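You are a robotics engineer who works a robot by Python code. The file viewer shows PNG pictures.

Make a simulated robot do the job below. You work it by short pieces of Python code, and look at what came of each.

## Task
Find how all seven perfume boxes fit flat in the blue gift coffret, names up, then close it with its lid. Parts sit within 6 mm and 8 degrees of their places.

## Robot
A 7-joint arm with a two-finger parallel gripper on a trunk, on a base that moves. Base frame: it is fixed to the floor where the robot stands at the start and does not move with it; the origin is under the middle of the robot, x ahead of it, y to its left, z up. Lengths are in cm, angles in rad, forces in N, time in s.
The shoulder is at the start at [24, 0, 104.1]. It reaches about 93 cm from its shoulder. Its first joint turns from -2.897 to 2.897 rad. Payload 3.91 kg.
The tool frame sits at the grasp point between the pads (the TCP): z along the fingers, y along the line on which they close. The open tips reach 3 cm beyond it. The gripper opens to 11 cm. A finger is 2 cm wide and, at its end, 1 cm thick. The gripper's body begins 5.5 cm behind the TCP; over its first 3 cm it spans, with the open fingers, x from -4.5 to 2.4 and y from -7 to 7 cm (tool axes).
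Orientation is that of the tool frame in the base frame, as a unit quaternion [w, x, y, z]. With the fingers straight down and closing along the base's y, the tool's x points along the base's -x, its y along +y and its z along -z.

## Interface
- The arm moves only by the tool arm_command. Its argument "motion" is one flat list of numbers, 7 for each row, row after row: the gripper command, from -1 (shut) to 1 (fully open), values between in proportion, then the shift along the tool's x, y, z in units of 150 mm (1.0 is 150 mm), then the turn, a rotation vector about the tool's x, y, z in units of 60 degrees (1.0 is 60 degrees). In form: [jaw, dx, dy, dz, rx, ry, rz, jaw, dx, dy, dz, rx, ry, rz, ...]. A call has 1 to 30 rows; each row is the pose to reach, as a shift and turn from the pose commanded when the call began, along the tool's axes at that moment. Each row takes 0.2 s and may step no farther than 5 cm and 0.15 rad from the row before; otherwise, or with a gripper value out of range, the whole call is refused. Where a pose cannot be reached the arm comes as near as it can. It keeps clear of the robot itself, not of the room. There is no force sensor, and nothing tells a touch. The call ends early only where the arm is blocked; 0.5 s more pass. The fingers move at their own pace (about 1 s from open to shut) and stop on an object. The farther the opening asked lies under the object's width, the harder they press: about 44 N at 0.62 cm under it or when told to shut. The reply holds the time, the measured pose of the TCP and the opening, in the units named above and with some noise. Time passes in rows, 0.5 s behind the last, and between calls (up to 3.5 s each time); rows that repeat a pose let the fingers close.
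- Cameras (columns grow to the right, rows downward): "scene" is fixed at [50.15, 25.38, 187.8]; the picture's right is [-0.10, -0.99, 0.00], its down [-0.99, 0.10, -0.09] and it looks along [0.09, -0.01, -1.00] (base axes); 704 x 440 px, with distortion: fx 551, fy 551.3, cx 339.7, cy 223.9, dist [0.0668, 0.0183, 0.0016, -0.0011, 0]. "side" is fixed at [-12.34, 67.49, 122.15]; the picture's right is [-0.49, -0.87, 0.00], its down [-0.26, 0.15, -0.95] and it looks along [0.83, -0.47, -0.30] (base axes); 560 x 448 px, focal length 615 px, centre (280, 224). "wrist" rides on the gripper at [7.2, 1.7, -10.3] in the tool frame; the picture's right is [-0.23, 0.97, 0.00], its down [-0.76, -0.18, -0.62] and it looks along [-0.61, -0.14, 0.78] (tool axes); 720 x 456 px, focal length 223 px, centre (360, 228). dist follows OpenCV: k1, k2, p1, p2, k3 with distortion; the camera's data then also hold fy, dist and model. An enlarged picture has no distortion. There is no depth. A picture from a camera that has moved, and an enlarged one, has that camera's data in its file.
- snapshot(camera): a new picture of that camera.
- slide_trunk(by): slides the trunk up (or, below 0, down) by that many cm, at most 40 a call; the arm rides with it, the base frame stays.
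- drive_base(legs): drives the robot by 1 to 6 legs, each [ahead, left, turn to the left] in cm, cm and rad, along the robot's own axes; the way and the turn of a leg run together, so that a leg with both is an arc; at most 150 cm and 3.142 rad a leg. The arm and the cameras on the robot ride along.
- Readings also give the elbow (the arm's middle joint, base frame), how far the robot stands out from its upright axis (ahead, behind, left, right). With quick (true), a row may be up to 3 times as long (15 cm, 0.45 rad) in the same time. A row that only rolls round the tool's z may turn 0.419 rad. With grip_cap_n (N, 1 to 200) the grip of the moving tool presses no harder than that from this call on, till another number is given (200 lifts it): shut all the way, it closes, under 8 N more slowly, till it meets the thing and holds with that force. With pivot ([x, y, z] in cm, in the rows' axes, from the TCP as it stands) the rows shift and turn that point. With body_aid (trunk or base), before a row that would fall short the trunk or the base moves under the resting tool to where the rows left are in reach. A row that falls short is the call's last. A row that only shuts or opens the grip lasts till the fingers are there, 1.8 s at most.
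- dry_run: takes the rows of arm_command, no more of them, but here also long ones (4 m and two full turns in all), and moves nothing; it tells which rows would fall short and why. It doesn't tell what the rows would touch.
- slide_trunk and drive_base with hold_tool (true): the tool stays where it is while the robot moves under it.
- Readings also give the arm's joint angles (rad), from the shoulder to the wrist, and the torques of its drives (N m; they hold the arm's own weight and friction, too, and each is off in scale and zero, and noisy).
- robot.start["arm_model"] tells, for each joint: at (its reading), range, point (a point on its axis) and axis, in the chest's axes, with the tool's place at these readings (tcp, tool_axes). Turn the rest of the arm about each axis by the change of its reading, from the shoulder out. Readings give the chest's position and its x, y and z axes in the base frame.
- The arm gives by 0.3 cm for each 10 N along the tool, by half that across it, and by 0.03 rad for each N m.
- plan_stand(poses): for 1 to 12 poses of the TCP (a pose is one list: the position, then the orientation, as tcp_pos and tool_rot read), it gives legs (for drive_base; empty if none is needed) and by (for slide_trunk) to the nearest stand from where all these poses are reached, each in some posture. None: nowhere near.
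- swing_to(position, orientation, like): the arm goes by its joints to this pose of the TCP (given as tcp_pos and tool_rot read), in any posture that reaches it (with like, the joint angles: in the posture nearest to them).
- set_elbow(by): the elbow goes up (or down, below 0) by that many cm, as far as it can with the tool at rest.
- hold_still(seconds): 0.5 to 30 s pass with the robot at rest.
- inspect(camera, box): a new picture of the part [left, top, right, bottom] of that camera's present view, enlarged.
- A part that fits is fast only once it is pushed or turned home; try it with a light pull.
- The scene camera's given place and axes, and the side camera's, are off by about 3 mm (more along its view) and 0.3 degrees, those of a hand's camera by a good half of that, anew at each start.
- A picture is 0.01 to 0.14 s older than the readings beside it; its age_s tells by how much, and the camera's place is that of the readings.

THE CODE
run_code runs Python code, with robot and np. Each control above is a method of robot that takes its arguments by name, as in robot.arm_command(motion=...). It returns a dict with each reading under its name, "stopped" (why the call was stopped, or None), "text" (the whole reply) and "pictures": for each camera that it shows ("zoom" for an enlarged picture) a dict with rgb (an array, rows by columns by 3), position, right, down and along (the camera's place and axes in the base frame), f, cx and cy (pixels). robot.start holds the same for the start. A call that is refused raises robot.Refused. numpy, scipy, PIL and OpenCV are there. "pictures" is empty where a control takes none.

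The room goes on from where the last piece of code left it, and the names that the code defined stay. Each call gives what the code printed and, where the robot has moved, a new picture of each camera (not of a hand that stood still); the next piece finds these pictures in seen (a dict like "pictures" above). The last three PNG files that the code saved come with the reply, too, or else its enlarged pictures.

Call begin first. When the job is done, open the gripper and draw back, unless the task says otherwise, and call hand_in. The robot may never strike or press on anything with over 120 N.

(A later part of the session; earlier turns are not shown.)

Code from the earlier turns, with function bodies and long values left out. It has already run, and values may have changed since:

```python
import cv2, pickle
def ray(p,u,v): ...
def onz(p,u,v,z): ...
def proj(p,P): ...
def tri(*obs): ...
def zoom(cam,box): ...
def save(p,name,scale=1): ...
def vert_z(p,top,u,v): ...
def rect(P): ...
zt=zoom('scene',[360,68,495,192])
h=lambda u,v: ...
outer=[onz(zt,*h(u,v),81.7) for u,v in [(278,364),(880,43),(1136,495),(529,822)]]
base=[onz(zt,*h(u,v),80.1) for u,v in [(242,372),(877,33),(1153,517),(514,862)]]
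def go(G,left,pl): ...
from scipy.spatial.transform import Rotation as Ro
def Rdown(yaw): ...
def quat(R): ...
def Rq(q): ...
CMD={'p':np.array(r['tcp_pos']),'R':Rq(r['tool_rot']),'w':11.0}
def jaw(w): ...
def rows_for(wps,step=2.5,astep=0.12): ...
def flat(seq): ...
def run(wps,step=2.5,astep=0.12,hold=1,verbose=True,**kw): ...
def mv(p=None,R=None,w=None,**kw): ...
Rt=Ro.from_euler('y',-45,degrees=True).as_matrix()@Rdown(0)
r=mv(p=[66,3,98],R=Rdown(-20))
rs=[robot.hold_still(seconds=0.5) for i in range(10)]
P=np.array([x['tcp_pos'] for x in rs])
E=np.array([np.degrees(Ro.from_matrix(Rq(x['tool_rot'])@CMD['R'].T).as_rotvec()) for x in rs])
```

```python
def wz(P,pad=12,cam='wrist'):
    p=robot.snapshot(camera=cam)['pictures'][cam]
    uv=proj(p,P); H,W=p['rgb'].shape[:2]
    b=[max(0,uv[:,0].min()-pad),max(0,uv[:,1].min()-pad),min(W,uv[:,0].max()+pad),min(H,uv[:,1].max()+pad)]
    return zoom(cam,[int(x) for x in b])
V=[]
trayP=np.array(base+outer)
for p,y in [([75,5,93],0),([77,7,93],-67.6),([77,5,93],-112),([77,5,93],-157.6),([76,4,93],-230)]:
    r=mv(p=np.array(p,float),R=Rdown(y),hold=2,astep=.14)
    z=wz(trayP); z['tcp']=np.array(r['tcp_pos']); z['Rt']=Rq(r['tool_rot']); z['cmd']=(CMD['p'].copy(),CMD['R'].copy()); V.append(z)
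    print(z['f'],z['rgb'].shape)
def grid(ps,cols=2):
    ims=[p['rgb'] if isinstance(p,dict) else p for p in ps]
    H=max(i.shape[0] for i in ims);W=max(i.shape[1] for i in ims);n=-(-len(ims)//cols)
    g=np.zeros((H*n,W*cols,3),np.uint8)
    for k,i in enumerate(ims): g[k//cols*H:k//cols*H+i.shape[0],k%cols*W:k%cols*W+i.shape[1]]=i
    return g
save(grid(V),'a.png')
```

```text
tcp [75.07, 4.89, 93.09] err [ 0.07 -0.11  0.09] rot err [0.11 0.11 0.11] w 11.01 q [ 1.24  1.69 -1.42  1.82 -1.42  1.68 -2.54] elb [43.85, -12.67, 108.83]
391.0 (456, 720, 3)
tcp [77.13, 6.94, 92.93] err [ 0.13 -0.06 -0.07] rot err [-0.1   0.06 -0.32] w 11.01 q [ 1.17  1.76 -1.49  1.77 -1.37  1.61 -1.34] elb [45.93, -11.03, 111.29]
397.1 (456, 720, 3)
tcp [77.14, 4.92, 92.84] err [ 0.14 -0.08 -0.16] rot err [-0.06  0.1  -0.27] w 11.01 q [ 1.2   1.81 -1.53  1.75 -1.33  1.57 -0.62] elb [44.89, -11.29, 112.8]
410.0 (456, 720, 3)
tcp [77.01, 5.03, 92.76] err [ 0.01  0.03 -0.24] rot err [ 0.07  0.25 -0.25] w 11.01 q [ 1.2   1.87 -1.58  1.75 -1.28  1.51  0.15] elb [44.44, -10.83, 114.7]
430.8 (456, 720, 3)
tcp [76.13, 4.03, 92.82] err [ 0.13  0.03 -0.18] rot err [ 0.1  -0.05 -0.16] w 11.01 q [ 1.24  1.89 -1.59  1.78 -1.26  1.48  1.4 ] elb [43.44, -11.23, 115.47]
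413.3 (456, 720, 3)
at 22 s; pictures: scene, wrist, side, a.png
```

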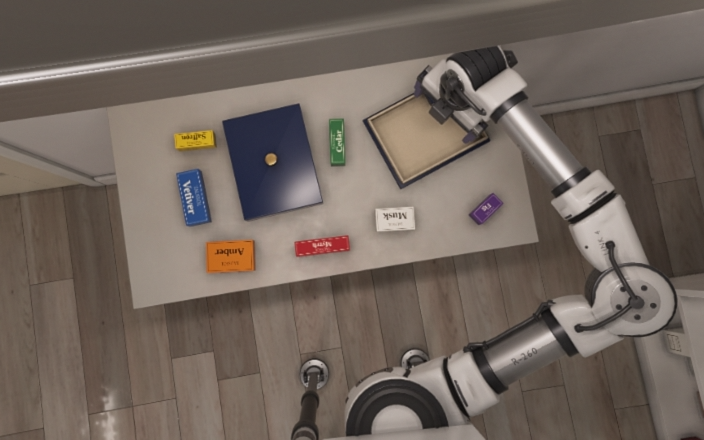

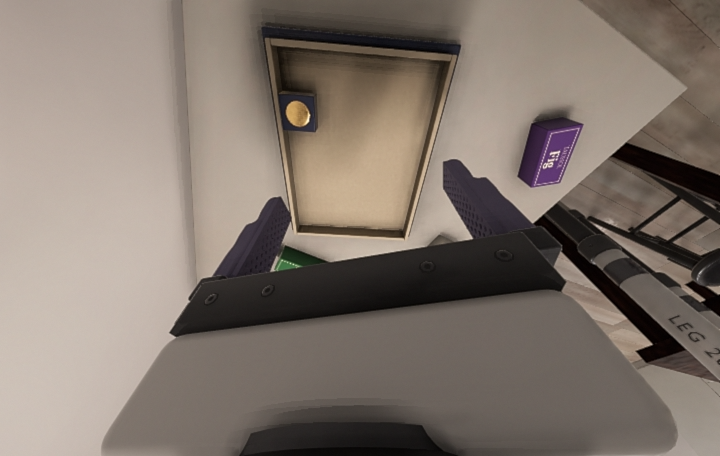

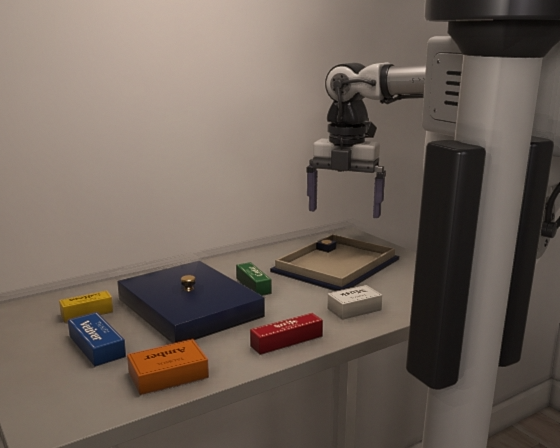

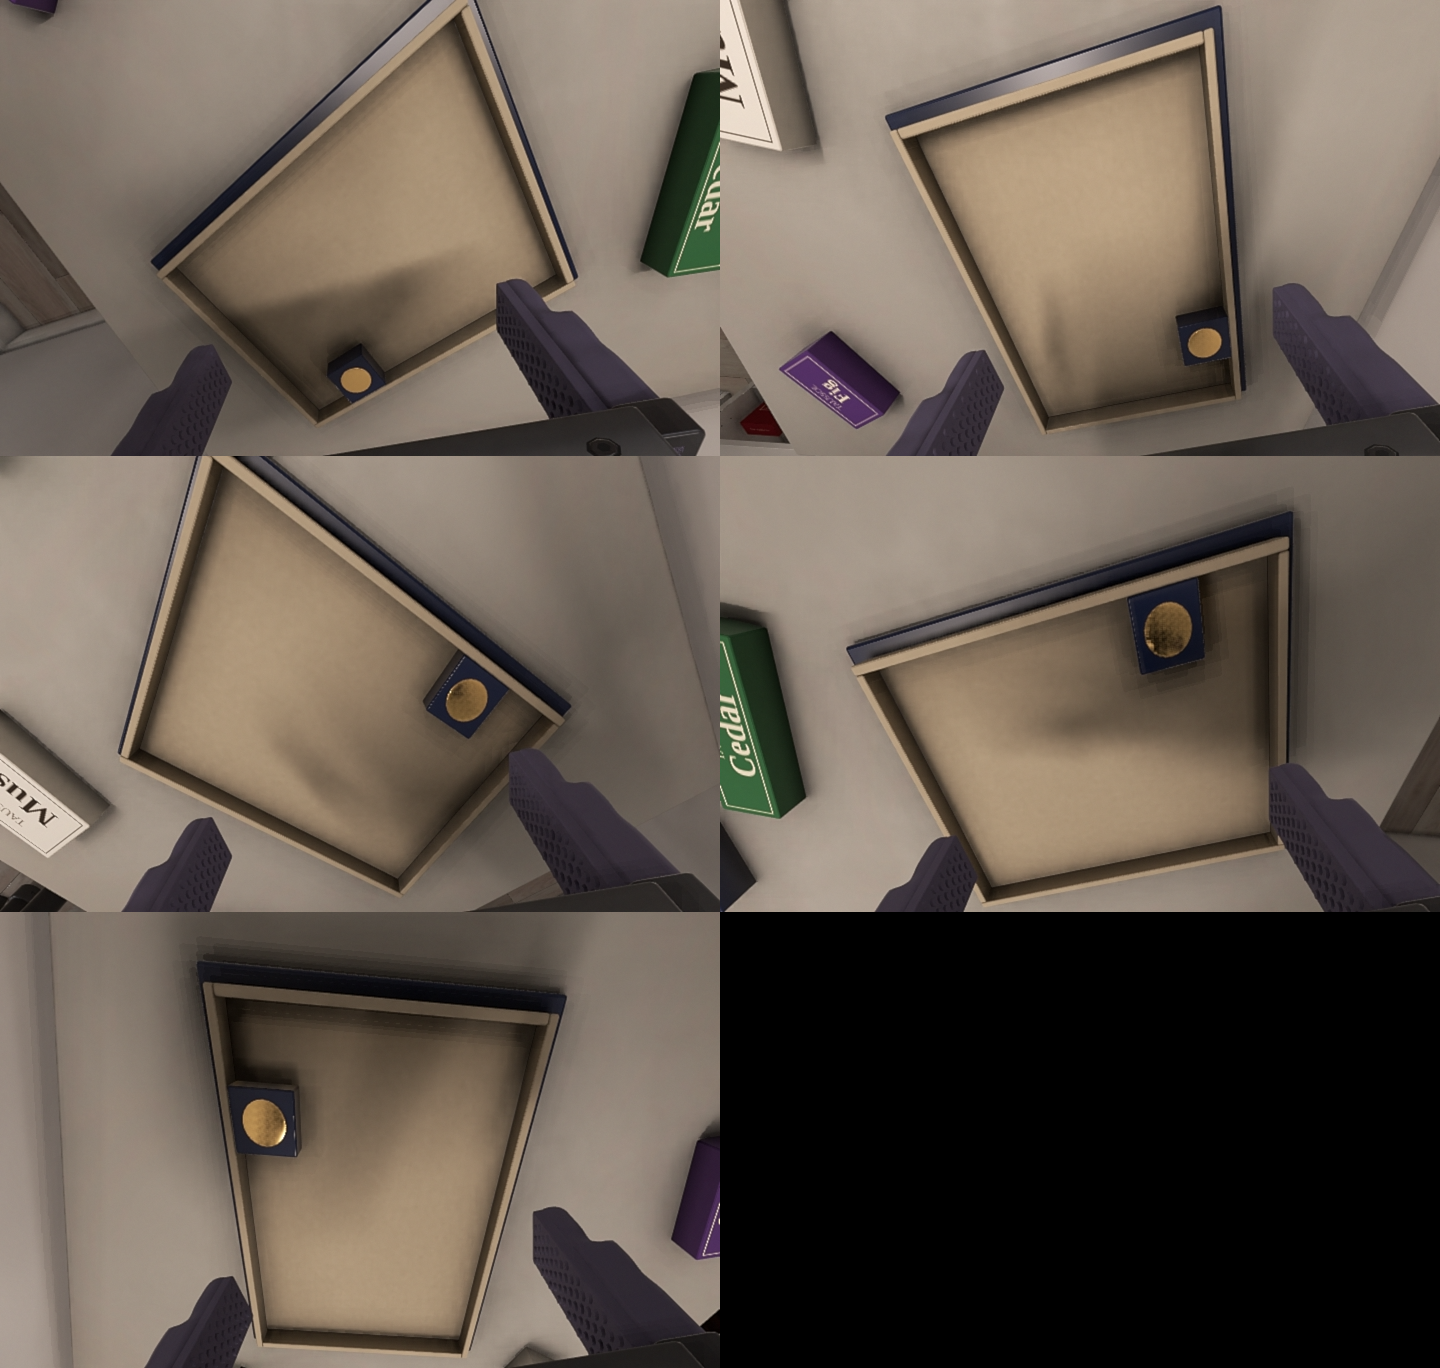

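```python
from scipy.optimize import least_squares
from scipy.ndimage import map_coordinates, gaussian_filter1d
def camM(p): return np.c_[p['right'],p['down'],p['along']]
def corr(p,he,dv=None):
    q=dict(p); M=camM(p); pos=np.array(p['position'])+M@he[:3]; M=M@Ro.from_rotvec(np.radians(he[3:6])).as_matrix()
    if dv is not None:
        pos=pos+dv[:3]; M=Ro.from_rotvec(np.radians(dv[3:6])).as_matrix()@M
    q.update(position=pos,right=M[:,0],down=M[:,1],along=M[:,2]); return q
def fr(c,a):
    a=np.radians(a); return lambda u,v,z: np.array([c[0]+u*np.cos(a)-v*np.sin(a),c[1]+u*np.sin(a)+v*np.cos(a),z])
def rectify(p,c,a,z,hu=11,hv=8.5,s=32):
    U,Vv=np.meshgrid(np.arange(-hu*s,hu*s)/s,-np.arange(-hv*s,hv*s)/s)
    P=fr(c,a)(U.ravel(),Vv.ravel(),np.full(U.size,z)).T
    uv=proj(p,P).reshape(*U.shape,2).astype(np.float32)
    return cv2.remap(p['rgb'],uv[...,0],uv[...,1],cv2.INTER_CUBIC)
def drawrect(im,u0,u1,v0,v1,hu=11,hv=8.5,s=32,col=(0,255,0)):
    cv2.rectangle(im,(int(round((u0+hu)*s)),int(round((hv-v1)*s))),(int(round((u1+hu)*s)),int(round((hv-v0)*s))),col,1)
ims=[]
for p in V+[zt]:
    im=rectify(p,(77.06,5.23),-67.62,81.7); drawrect(im,-9.145,9.145,-6.815,6.815); drawrect(im,3.07,5.96,3.9,6.76); ims.append(im)
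save(grid(ims),'a.png')
for p in V:
    print(p['Rt'].T@(p['position']-p['tcp']),(p['Rt'].T@camM(p)).round(4).ravel().tolist())
```

```text
[  7.06   1.81 -10.16] [-0.2301, -0.7612, -0.6063, 0.9732, -0.1784, -0.1454, 0.0026, -0.6235, 0.7818]
[  7.2    1.74 -10.32] [-0.2253, -0.7611, -0.6082, 0.9742, -0.1771, -0.1396, -0.0016, -0.6241, 0.7814]
[  7.44   1.78 -10.36] [-0.2286, -0.7615, -0.6064, 0.9736, -0.1787, -0.1426, 0.0002, -0.6229, 0.7823]
[  7.28   1.7  -10.51] [-0.2266, -0.7624, -0.6063, 0.9739, -0.1777, -0.1406, -0.0006, -0.6224, 0.7827]
[  7.44   1.68 -10.51] [-0.2283, -0.7603, -0.6081, 0.9736, -0.1785, -0.1423, -0.0004, -0.6245, 0.781]
at 22 s; pictures: a.png
```

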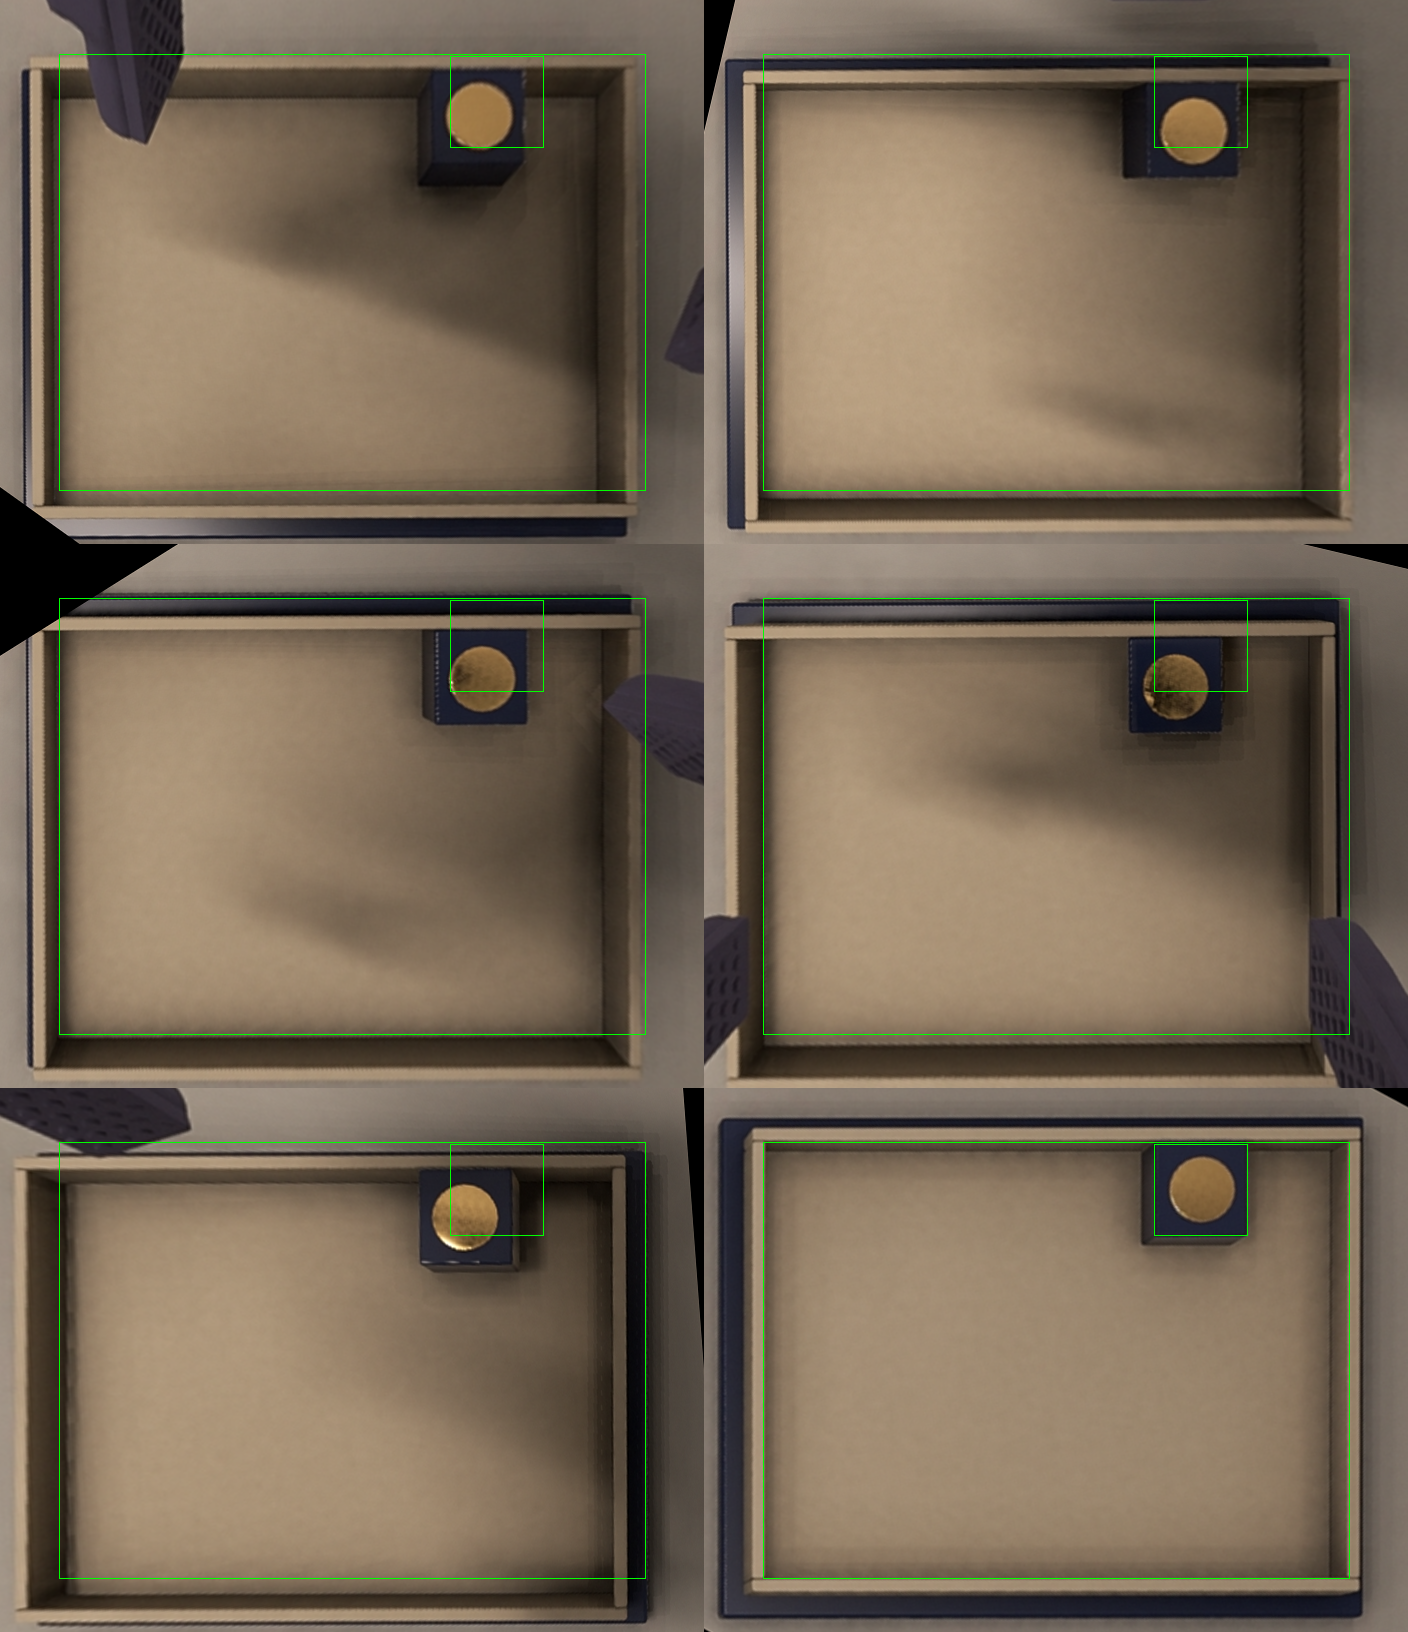

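```python
for p in V:
    c0,R0=p['cmd']; print(R0.T@(p['position']-c0), np.degrees(Ro.from_matrix((R0.T@camM(p))@(V[0]['cmd'][1].T@camM(V[0])).T).as_rotvec()))
man=[[(42,70),(626,68),(626,505),(44,506)],[(52,84),(636,81),(638,519),(54,520)],[(44,87),(630,85),(630,523),(45,524)],[(33,95),(619,92),(621,531),(35,534)],[(28,82),(613,80),(615,519),(29,521)]]
F0=fr((77.06,5.23),-67.62)
obs=[proj(p,[F0(x/32-11,8.5-y/32,81.7) for x,y in m]) for p,m in zip(V,man)]
def res(x):
    he=x[:6];cx,cy,a,z,L,W=x[6:12];F=fr((cx,cy),a);o=[]
    P=[F(-L/2,W/2,z),F(L/2,W/2,z),F(L/2,-W/2,z),F(-L/2,-W/2,z)]
    for p,ob in zip(V,obs): o+=list((proj(corr(p,he),P)-ob).ravel())
    return np.r_[o,he[:3]/.2,he[3:]/.2]
s=least_squares(res,np.r_[np.zeros(6),76.5,5.5,-67.6,81.7,18.29,13.63]);print(s.x,s.fun[:40].reshape(5,8))
X=s.x
```

```text
[  6.97   1.67 -10.27] [0. 0. 0.]
[  7.09   1.9  -10.24] [-0.01 -0.27  0.16]
[  7.42   1.98 -10.19] [ 0.04 -0.2   0.3 ]
[  7.33   1.73 -10.24] [ 0.08 -0.28  0.16]
[  7.51   1.6  -10.32] [ 0.07 -0.28  0.17]
[ -0.08   0.1    0.06  -0.01   0.04   0.03  76.07   5.49 -67.45  82.91  17.27  12.91] [[-0.27  0.48 -0.39  0.45 -1.06  1.   -0.15 -0.66]
 [ 0.31 -1.38 -0.38 -0.06 -0.25 -0.22 -1.46 -1.37]
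 [-0.38  2.65 -1.5   1.19 -0.29  0.77 -0.06  1.65]
 [ 1.24 -3.    2.64 -2.58  1.35 -1.81  0.64 -1.92]
 [ 0.24  0.66  0.73  1.81 -1.3   2.25 -0.67  0.4 ]]
at 22 s; pictures: none, as the robot has not moved
```

```python
for p,y in [([76,4,101],-200),([78,4,88],-140),([76,7,101],-90),([77,9,88],-67.6),([74,4,88],-10),([76,5,100],10)]:
    r=mv(p=np.array(p,float),R=Rdown(y),hold=3,astep=.14)
    z=wz(trayP+[-.7,.3,0]); z['tcp']=np.array(r['tcp_pos']); z['Rt']=Rq(r['tool_rot']); z['cmd']=(CMD['p'].copy(),CMD['R'].copy()); V.append(z)
ims=[]
for p in V[5:]:
    im=rectify(p,(76.07,5.49),-67.45,81.7); drawrect(im,-9.145,9.145,-6.815,6.815); drawrect(im,3.07,5.96,3.9,6.76); ims.append(im)
save(grid(ims),'a.png')
for p in V:
    c0,R0=p['cmd']; print(p['position']-R0@[7.2,1.7,-10.3]-c0, p['tcp']-c0)
```

```text
tcp [76.35, 3.68, 100.88] err [ 0.35 -0.32 -0.12] rot err [-0.02 -0.11 -0.04] w 11.01 q [ 1.23  1.94 -1.45  1.69 -1.19  1.64  0.84] elb [43.2, -10.2, 117.51]
tcp [78.0, 3.73, 88.01] err [ 0.   -0.27  0.01] rot err [ 0.   -0.   -0.23] w 11.01 q [ 1.19  1.7  -1.57  1.73 -1.44  1.55 -0.16] elb [45.53, -12.11, 108.38]
tcp [76.2, 6.92, 100.79] err [ 0.2  -0.08 -0.21] rot err [ 0.08  0.24 -0.  ] w 11.01 q [ 1.17  1.82 -1.33  1.73 -1.28  1.76 -0.96] elb [45.32, -10.55, 113.62]
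tcp [77.36, 8.92, 87.84] err [ 0.36 -0.08 -0.16] rot err [ 0.1  -0.06  0.03] w 11.01 q [ 1.13  1.64 -1.51  1.81 -1.49  1.61 -1.28] elb [47.02, -10.69, 106.59]
tcp [74.19, 3.93, 87.96] err [ 0.19 -0.07 -0.04] rot err [-0.02 -0.23  0.02] w 11.01 q [ 1.28  1.62 -1.49  1.88 -1.5   1.63 -2.37] elb [42.34, -13.28, 105.93]
tcp [76.05, 4.86, 99.92] err [ 0.05 -0.14 -0.08] rot err [ 0.25 -0.21 -0.02] w 11.01 q [ 1.2   1.79 -1.34  1.72 -1.31  1.75 -2.75] elb [44.44, -11.22, 113.06]
[ 0.23 -0.03 -0.03] [ 0.07 -0.11  0.09]
[ 0.22 -0.02 -0.06] [ 0.13 -0.06 -0.07]
[ 0.35  0.1  -0.11] [ 0.14 -0.08 -0.16]
[ 0.14  0.02 -0.06] [ 0.01  0.03 -0.24]
[ 0.27 -0.17  0.02] [ 0.13  0.03 -0.18]
[ 0.32 -0.33  0.09] [ 0.35 -0.32 -0.12]
[ 0.15 -0.21  0.06] [ 0.   -0.27  0.01]
[ 0.23 -0.02 -0.14] [ 0.2  -0.08 -0.21]
[ 0.33  0.1  -0.14] [ 0.36 -0.08 -0.16]
[-0.   -0.02 -0.06] [ 0.19 -0.07 -0.04]
[ 0.17 -0.08 -0.12] [ 0.05 -0.14 -0.08]
at 34 s; pictures: scene, wrist, side, a.png
```

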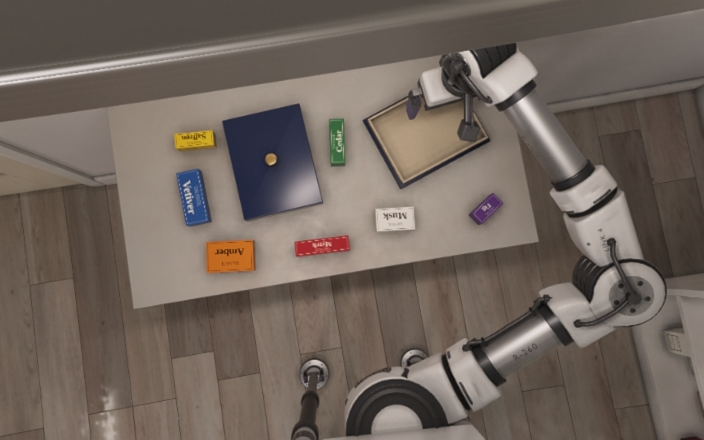

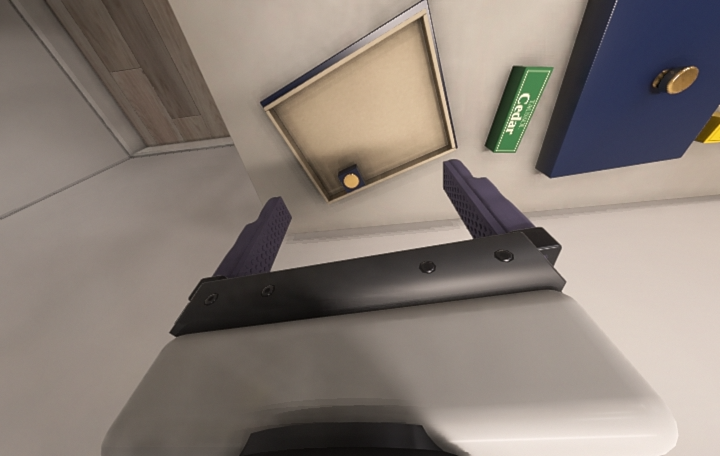

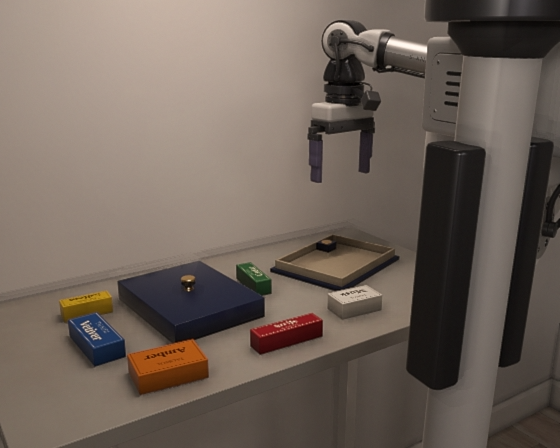

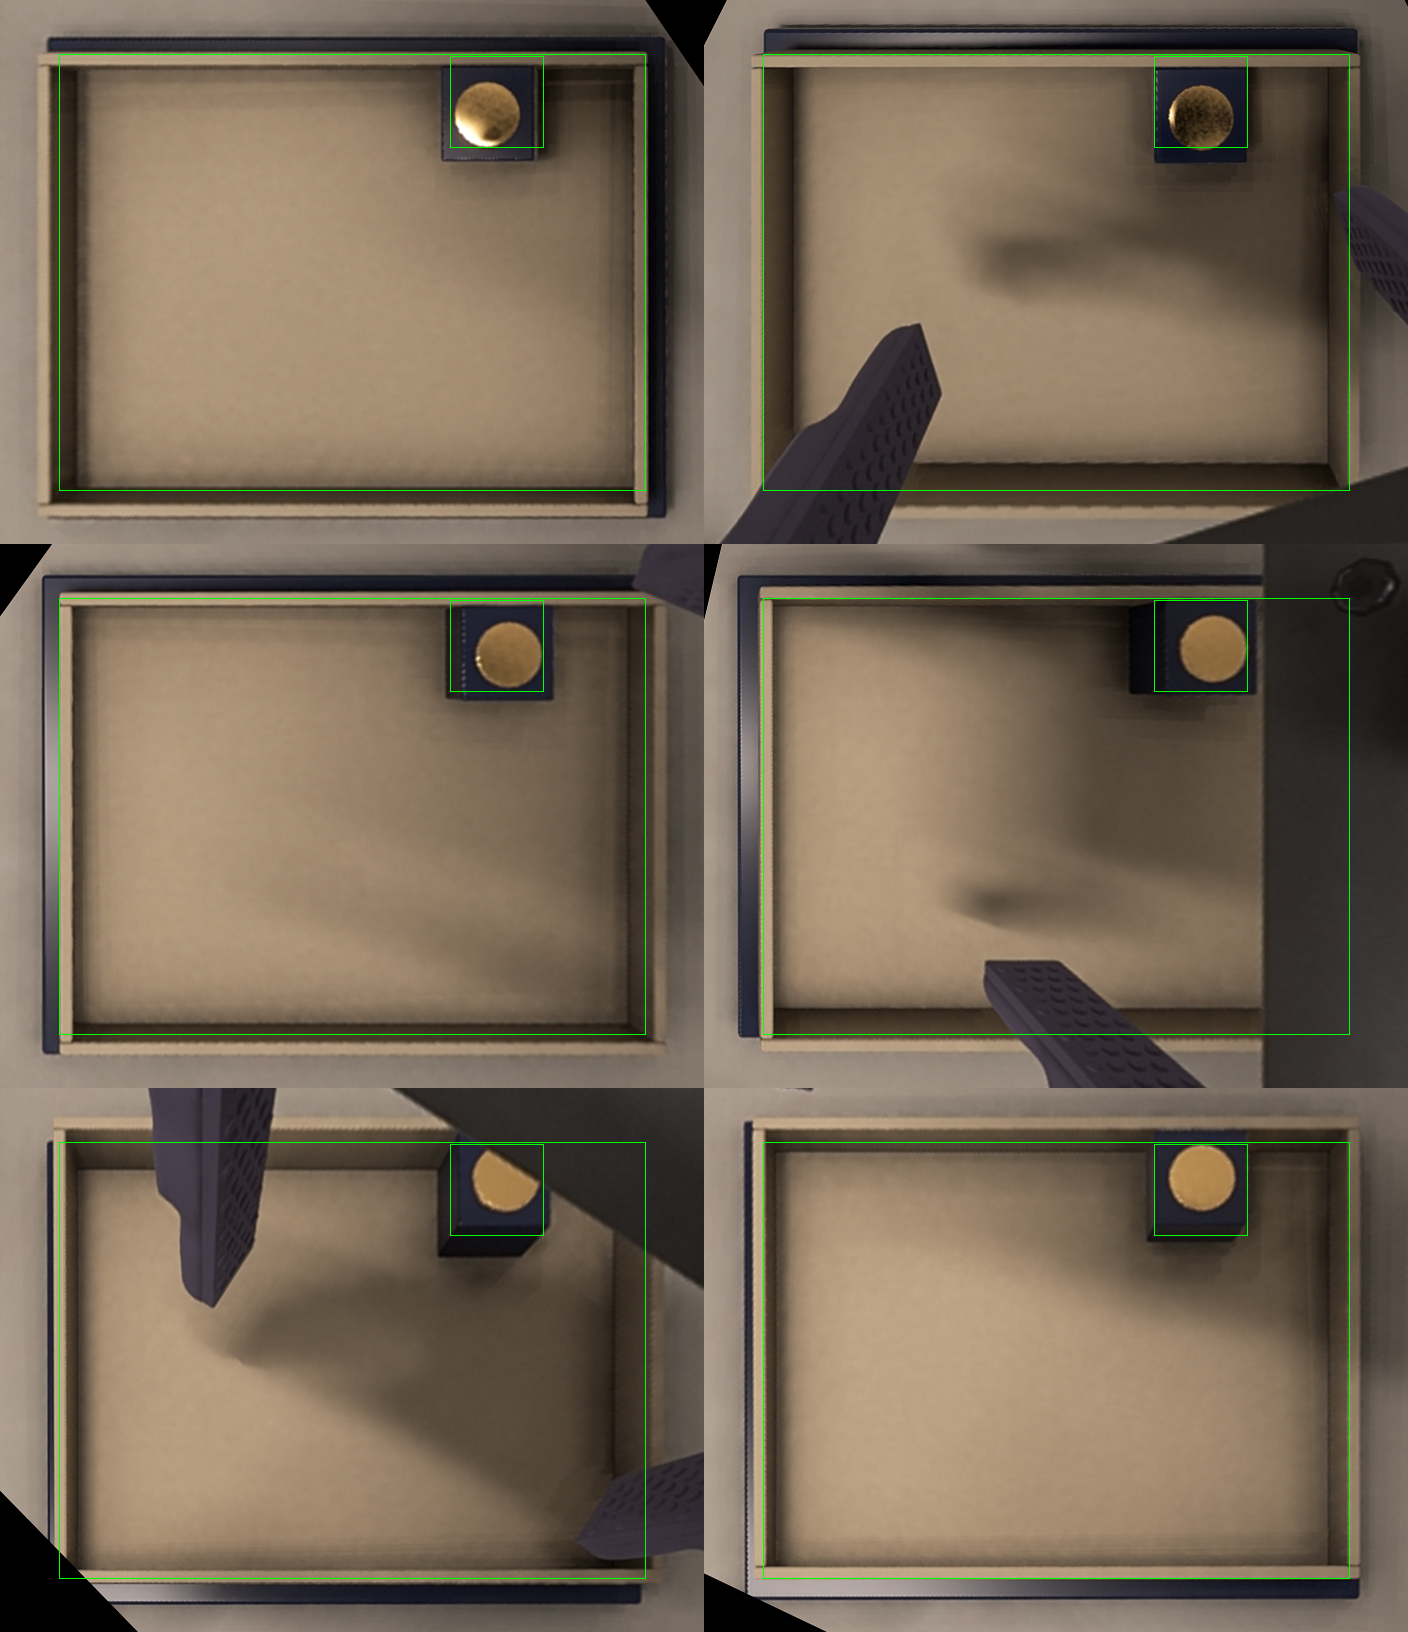

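```python
def gray(p):
    if '_g' not in p: p['_g']=p['rgb'].astype(float).mean(2)
    return p['_g']
def edge_pts(p,A,Bp,nrm,rng=.2,n=24,mode='up',thr=3,ds=.01,sig=2.0,img=None):
    """find edge along 3D segment A-B, searching along nrm; returns pixel pts"""
    g=gray(p) if img is None else img; out=[]; t=np.arange(-rng-.06,rng+.06,ds); d=(Bp-A); L=np.linalg.norm(d); d=d/L
    for s in (np.arange(n)+.5)/n:
        c=A+(Bp-A)*s; prof=0;ok=True
        for w in np.linspace(-.5,.5,7)*L/n:
            uv=proj(p,c+w*d+t[:,None]*nrm)
            if uv.min()<1 or uv[:,0].max()>g.shape[1]-2 or uv[:,1].max()>g.shape[0]-2: ok=False;break
            prof=prof+map_coordinates(g,[uv[:,1],uv[:,0]],order=1)/7
        if not ok: continue
        if mode=='up': y=gaussian_filter1d(prof,sig,order=1)
        elif mode=='down': y=-gaussian_filter1d(prof,sig,order=1)
        elif mode=='abs': y=abs(gaussian_filter1d(prof,sig,order=1))
        elif mode=='bright': y=-gaussian_filter1d(prof,sig,order=2)*sig
        elif mode=='dark': y=gaussian_filter1d(prof,sig,order=2)*sig
        y=y*sig*2.5; k=6+np.argmax(y[6:-6])
        if y[k]<thr or k in(6,len(y)-7): continue
        den=y[k-1]-2*y[k]+y[k+1]; kk=.5*(y[k-1]-y[k+1])/den if den<0 else 0
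        out.append(proj(p,c+(t[k]+kk*ds)*nrm)[0])
    return np.array(out).reshape(-1,2)
def linedist(p,A,Bp,pts):
    a,b=proj(p,[A,Bp]); d=(b-a)/np.linalg.norm(b-a); return (pts-a)@np.array([-d[1],d[0]])
def sides(F,u0,u1,v0,v1,z,m=.3):
    o=F(0,0,0);U=F(1,0,0)-o;W=F(0,1,0)-o
    return [(F(u0+m,v1,z),F(u1-m,v1,z),W),(F(u1,v0+m,z),F(u1,v1-m,z),U),(F(u0+m,v0,z),F(u1-m,v0,z),-W),(F(u0,v0+m,z),F(u0,v1-m,z),-U)]
def res2(x):
    return np.r_[res(x),(x[10]-18.25)/.01,(x[11]-13.65)/.01]
s=least_squares(res2,X);print(s.x,s.fun[:40].reshape(5,8));X=s.x
def traysides(x): return sides(fr(x[6:8],x[8]),-x[10]/2,x[10]/2,-x[11]/2,x[11]/2,x[9])
for it,rng in enumerate([.3,.2,.15]):
    OB=[]
    for i,p in enumerate(V):
        q=corr(p,X[:6])
        for k,(A,Bp,nr) in enumerate(traysides(X)):
            pts=edge_pts(q,A,Bp,nr,rng=rng,thr=6,sig=3)
            if len(pts)>3: OB.append((i,k,pts))
    def res3(x,split=False):
        sd_=traysides(x);Q=[corr(p,x[:6]) for p in V]
        o=[linedist(Q[i],*sd_[k][:2],pts) for i,k,pts in OB]
        return o if split else np.r_[np.concatenate(o),x[:3]/.3,x[3:6]/.3]
    s=least_squares(res3,X,loss='soft_l1',f_scale=.5);X=s.x;print(X,np.median(abs(s.fun)))
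for (i,k,pts),o in zip(OB,res3(X,True)): print((i,k,len(pts),round(float(np.median(o)),1)),end=' ')
```

```text
[ -0.05  -0.26  -0.22   0.03   0.02   0.03  76.05   5.52 -67.46  81.75  18.25  13.65] [[-0.95  0.52 -0.97  0.57 -1.86  1.03 -1.29 -0.71]
 [ 1.48 -2.87  0.42 -0.45  0.23 -0.53 -0.9  -2.49]
 [ 0.2   3.4  -1.24  1.56 -0.04  1.08  0.37  2.03]
 [ 0.84 -2.72  2.06 -2.28  1.04 -1.56  0.34 -1.66]
 [ 0.24  0.8   0.72  1.76 -1.15  2.16 -0.55  0.55]]
[ -0.02  -0.28  -0.09   0.17   0.09  -0.57  76.01   5.56 -66.84  81.74  18.12  13.59] 0.5647624666399743
[ -0.02  -0.28  -0.08   0.17   0.1   -0.58  76.01   5.56 -66.83  81.73  18.12  13.59] 0.5544593350791136
[  0.02  -0.23  -0.17   0.15  -0.01  -0.49  76.01   5.56 -66.97  81.84  18.13  13.59] 0.49372006899824883
(0, 0, 21, 0.0) (0, 1, 24, -1.4) (0, 2, 24, -1.0) (0, 3, 24, -0.6) (1, 0, 24, -0.2) (1, 1, 24, -0.1) (1, 2, 24, 0.1) (1, 3, 24, 2.0) (2, 1, 21, -0.9) (2, 2, 24, -1.8) (2, 3, 24, -1.1) (3, 0, 24, -0.1) (3, 1, 22, -1.1) (3, 2, 24, 0.5) (3, 3, 19, -1.8) (4, 0, 24, -1.4) (4, 1, 24, 3.8) (4, 2, 24, -0.0) (4, 3, 24, 0.9) (5, 0, 24, 0.4) (5, 1, 24, 1.6) (5, 2, 24, 1.2) (5, 3, 24, 0.2) (6, 0, 24, 0.5) (6, 1, 20, -0.2) (6, 2, 16, 0.4) (6, 3, 24, -0.1) (7, 0, 24, 0.4) (7, 1, 24, -0.2) (7, 2, 24, 0.6) (7, 3, 24, 1.1) (8, 0, 21, -1.5) (8, 2, 17, -0.0) (8, 3, 24, -1.3) (9, 0, 12, -0.2) (9, 1, 11, -0.1) (9, 2, 23, -0.0) (9, 3, 23, 0.2) (10, 0, 24, -0.0) (10, 1, 24, -0.1) (10, 2, 24, -0.1) (10, 3, 24, 0.4)
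at 34 s; pictures: none, as the robot has not moved
```

```python
NV=len(V)
def res4(x,split=False):
    sd_=traysides(x);dv=x[12:].reshape(NV,6);Q=[corr(p,x[:6],d) for p,d in zip(V,dv)]
    o=[linedist(Q[i],*sd_[k][:2],pts) for i,k,pts in OB]
    if split: return o
    o=np.concatenate(o)/.6; o=np.sign(o)*np.sqrt(2*(np.sqrt(1+(o/.5)**2)-1))*.5
    return np.r_[o,x[:3]/.2,x[3:6]/.2,(dv[:,:3]/.08).ravel(),(dv[:,3:]/.12).ravel(),(x[10]-18.25)/.06]
s=least_squares(res4,np.r_[X[:12],np.zeros(NV*6)]);XX=s.x;print(XX[:12]);print(XX[12:].reshape(NV,6))
print(np.sqrt(np.diag(np.linalg.inv(s.jac.T@s.jac)))[:12])
print([round(float(np.median(o)),1) for o in res4(XX,True)])
HE=XX[:6];Q=[corr(p,HE,d) for p,d in zip(V,XX[12:].reshape(NV,6))]
TF=fr(XX[6:8],XX[8]);TL,TW,ZR=XX[10],XX[11],XX[9]
def tuv(P,c=None,a=None):
    c=XX[6:8] if c is None else c; a=np.radians(XX[8] if a is None else a); d=np.atleast_2d(P)[:,:2]-c
    return np.c_[d@[np.cos(a),np.sin(a)],d@[-np.sin(a),np.cos(a)]]
# floor height
for i,q in enumerate(Q):
    o=[]
    for k,(A,Bp,nr) in enumerate(sides(TF,-TL/2,TL/2,-TW/2,TW/2,80.1,m=1)):
        if (A-q['position'])@nr<7: continue
        pts=edge_pts(q,A,Bp,np.array([0,0,1.]),rng=.5,mode='down',thr=4,sig=4)
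        zs=[]
        for u,v in pts:
            oo,d=ray(q,u,v); zs.append((oo+d*((A-oo)@nr)/(d@nr))[2])
        if len(zs)>5:o.append((k,round(float(np.median(zs)),2)))
    print(i,o)
ims=[]
for q in [Q[1],Q[3],Q[4],Q[6]]:
    im=rectify(q,XX[6:8],XX[8],ZR); drawrect(im,-TL/2,TL/2,-TW/2,TW/2); drawrect(im,3.07,5.96,3.9,6.76); ims.append(im)
save(grid(ims),'a.png')
```

```text
[ -0.01  -0.28  -0.22   0.01  -0.07  -0.09  76.03   5.54 -67.34  81.77  18.2   13.68]
[[-0.04 -0.05  0.08 -0.06 -0.01 -0.01]
 [ 0.    0.05  0.05  0.02 -0.02 -0.02]
 [-0.06 -0.08 -0.   -0.04  0.06  0.02]
 [ 0.06 -0.05 -0.06 -0.08 -0.02 -0.05]
 [-0.05  0.06 -0.09  0.01  0.01  0.02]
 [ 0.05  0.05 -0.05  0.01 -0.06  0.01]
 [ 0.05 -0.01 -0.01 -0.03 -0.02  0.05]
 [ 0.    0.08  0.08  0.01 -0.04  0.05]
 [ 0.03 -0.06 -0.05 -0.01 -0.03 -0.01]
 [ 0.    0.03 -0.02 -0.07  0.05 -0.03]
 [-0.03 -0.02  0.07 -0.04  0.02 -0.03]]
[0.05 0.13 0.16 0.06 0.13 0.16 0.03 0.03 0.2  0.21 0.05 0.04]
[0.0, 0.0, -0.0, -0.0, -0.0, -0.1, 0.0, 0.0, 0.0, -0.0, -0.0, 0.0, 0.0, -0.0, -0.0, 0.0, 0.0, 0.0, -0.0, 0.0, 0.0, -0.0, -0.0, -0.0, 0.0, 0.0, 0.0, -0.0, -0.1, 0.1, 0.0, -0.0, 0.0, -0.0, -0.1, -0.1, 0.1, -0.0, 0.0, -0.0, -0.0, -0.0]
0 [(0, 80.2), (1, 80.19)]
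1 [(1, 80.16), (2, 80.19)]
2 [(1, 80.18), (2, 80.21)]
3 [(2, 80.21), (3, 80.17)]
4 [(3, 80.2)]
5 [(2, 80.2), (3, 80.21)]
6 [(1, 80.18), (2, 80.22), (3, 80.17)]
7 [(1, 80.16), (2, 80.21)]
8 [(2, 80.2)]
9 [(0, 80.21), (1, 80.16)]
10 [(0, 80.19), (1, 80.15)]
at 34 s; pictures: a.png
```

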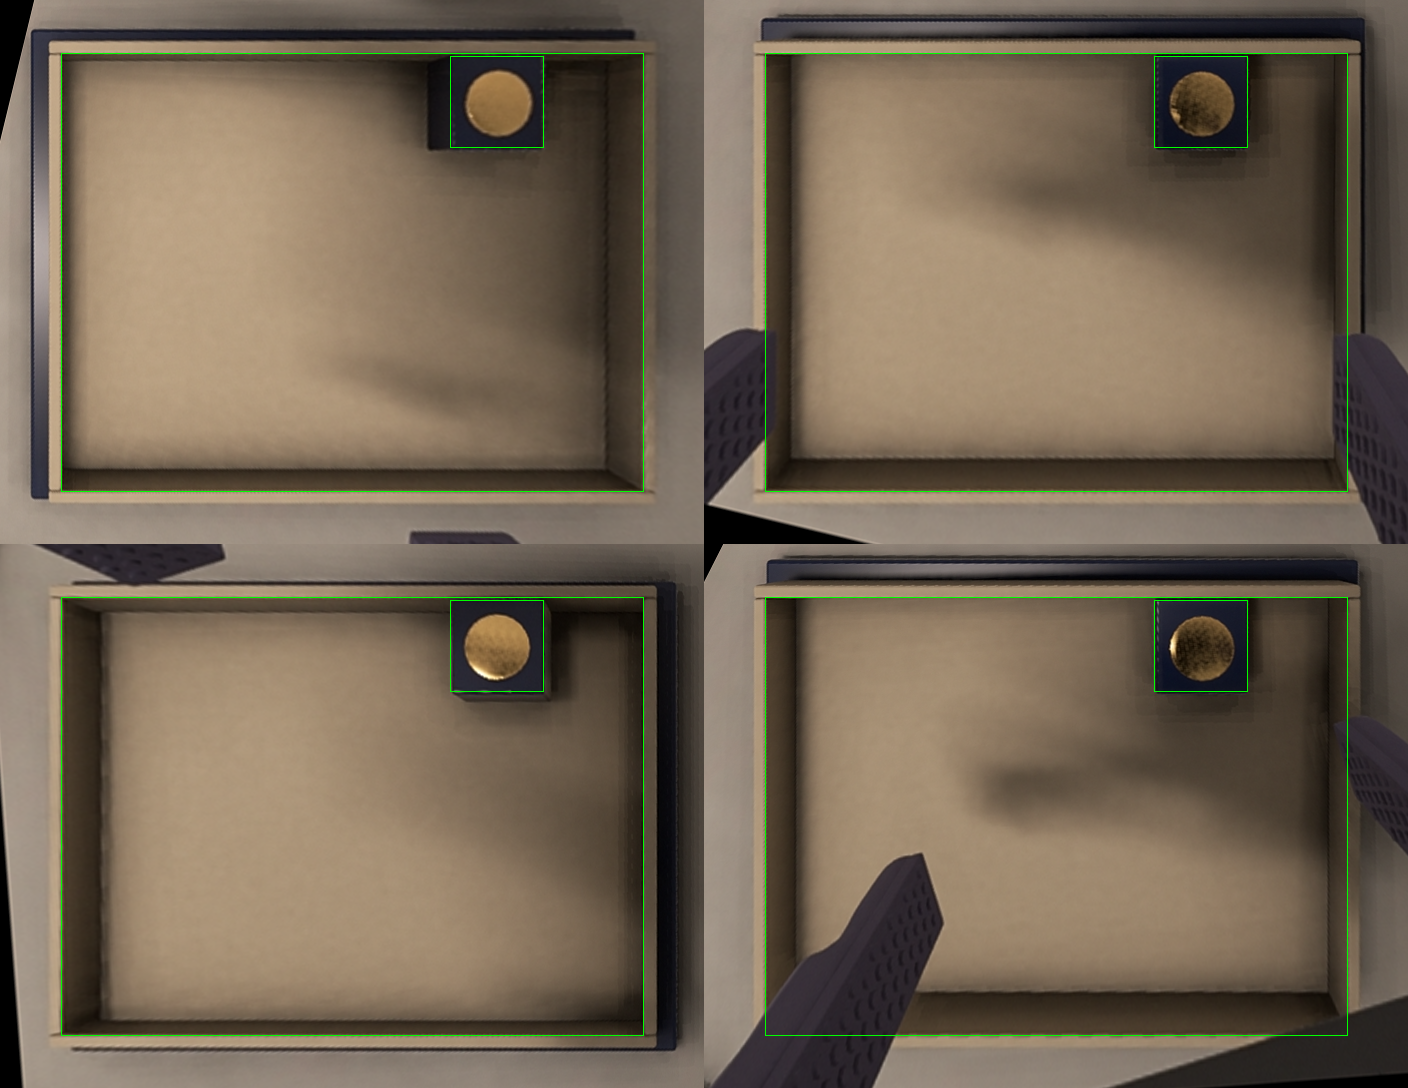

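```python
r=mv(p=np.array([64,22,93.]),R=Rdown(-20),hold=2)
# nominal mount
Ms=[p['Rt'].T@camM(p) for p in V]; u_,_,vt=np.linalg.svd(np.mean(Ms,0)); M0=u_@vt; t0=np.array([7.2,1.7,-10.3]); print(M0.round(4).tolist())
def toolcam(p,he=None):
    q=dict(p); q.update(position=t0.copy(),right=M0[:,0],down=M0[:,1],along=M0[:,2]); return corr(q,HE if he is None else he)
FT=[]
for w in [11,6,1.5]:
    r=mv(w=w,hold=7)
    for sgn in(-1,1):
        pw=robot.snapshot(camera='wrist')['pictures']['wrist']; uv=proj(toolcam(pw),[0,sgn*(r['width']/2+.3),2.3])[0]
        z=zoom('wrist',[int(uv[0]-60),int(uv[1]-38),int(uv[0]+60),int(uv[1]+38)]); z['w']=r['width'];z['s']=sgn;FT.append(z)
ims=[]
for z in FT:
    im=z['rgb'].copy();im=np.clip(im*1.6,0,255).astype(np.uint8);y=z['s']*z['w']/2
    for uv in proj(toolcam(z),[[1,y,3],[-1,y,3]]): cv2.circle(im,tuple(int(round(a)) for a in uv),2,(0,255,0),-1)
    ims.append(im)
save(grid(ims),'a.png')
```

```text
tcp [64.15, 22.16, 92.78] err [ 0.15  0.16 -0.22] rot err [-0.13 -0.09 -0.28] w 11.01 q [ 1.12  1.85 -1.41  2.27 -1.26  1.51 -1.63] elb [46.66, -9.36, 114.47]
[[-0.2273, -0.7617, -0.6068], [0.9738, -0.1776, -0.1418], [0.0003, -0.6231, 0.7821]]
tcp [64.16, 22.17, 92.77] err [ 0.16  0.17 -0.23] rot err [-0.13 -0.09 -0.28] w 11.01 q [ 1.12  1.85 -1.41  2.27 -1.26  1.51 -1.63] elb [46.66, -9.36, 114.47]
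tcp [64.16, 22.17, 92.77] err [ 0.16  0.17 -0.23] rot err [-0.13 -0.09 -0.28] w 6.06 q [ 1.12  1.85 -1.41  2.27 -1.26  1.51 -1.63] elb [46.66, -9.36, 114.47]
tcp [64.16, 22.17, 92.77] err [ 0.16  0.17 -0.23] rot err [-0.13 -0.09 -0.28] w 1.49 q [ 1.12  1.85 -1.41  2.27 -1.26  1.51 -1.63] elb [46.66, -9.36, 114.47]
at 43 s; pictures: scene, wrist, side, a.png
```

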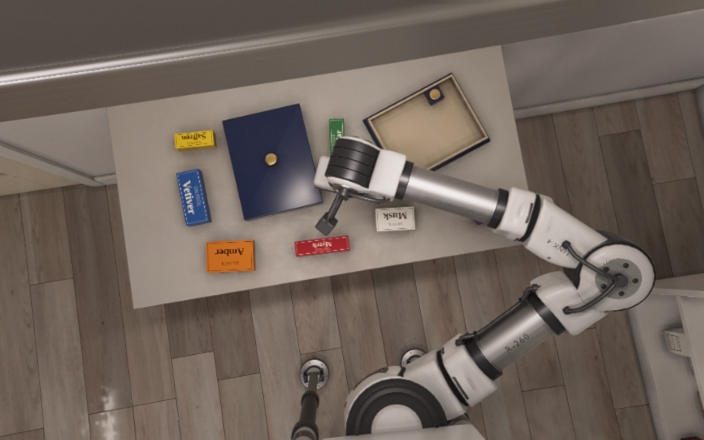

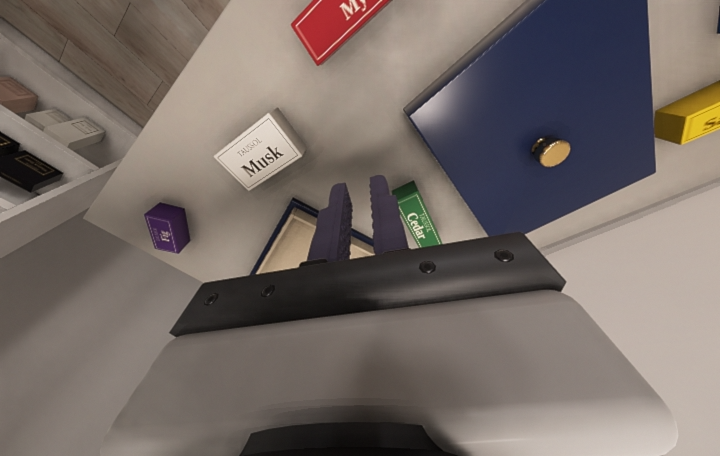

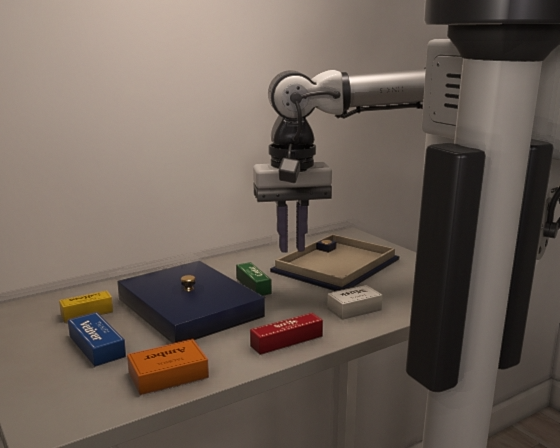

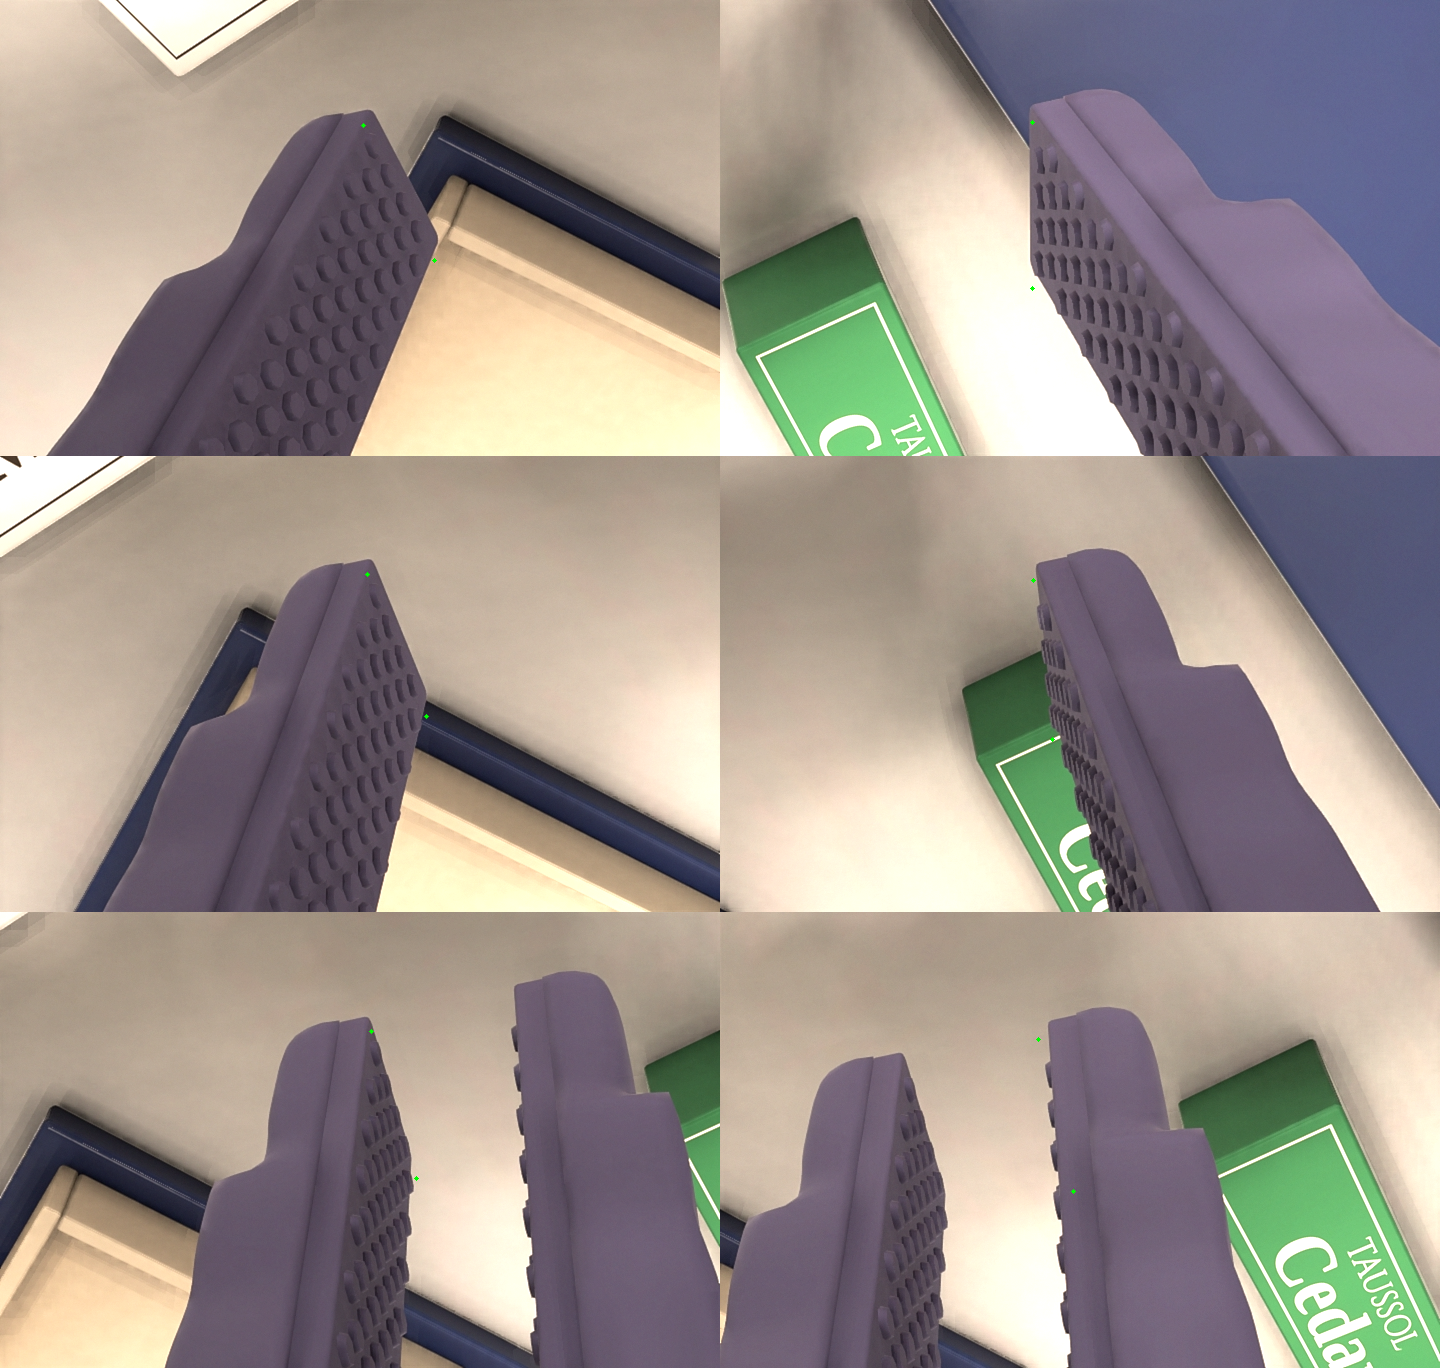

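```python
pn=[(372,109),(310,107),(371,102),(316,107),(370,104),(328,108)]; pf={0:(438,238),1:(311,268),2:(427,239)}
def rf(x):
    o=[]
    for i,z in enumerate(FT):
        y=x[1]+z['s']*(z['w']/2+x[3])
        o+=list(proj(toolcam(z),[x[0]+x[4],y,x[2]])[0]-pn[i])
        if i in pf:o+=list(proj(toolcam(z),[x[0]-x[4],y,x[2]])[0]-pf[i])
    return np.array(o)
s=least_squares(rf,[0,0,3,0,1]);print(s.x,s.fun); print(np.sqrt(np.diag(np.linalg.inv(s.jac.T@s.jac))))
print(toolcam(FT[0])['position'])
```

```text
[-0.03  0.03  3.48  0.08  0.98] [-0.53 -0.49  1.6   1.39  0.09 -1.15 -0.57 -1.75  0.06  0.44 -0.46  0.1   0.85  0.51 -0.32 -0.15 -0.65  1.26]
[0.02 0.   0.03 0.01 0.01]
[  7.55   1.77 -10.3 ]
at 43 s; pictures: none, as the robot has not moved
```

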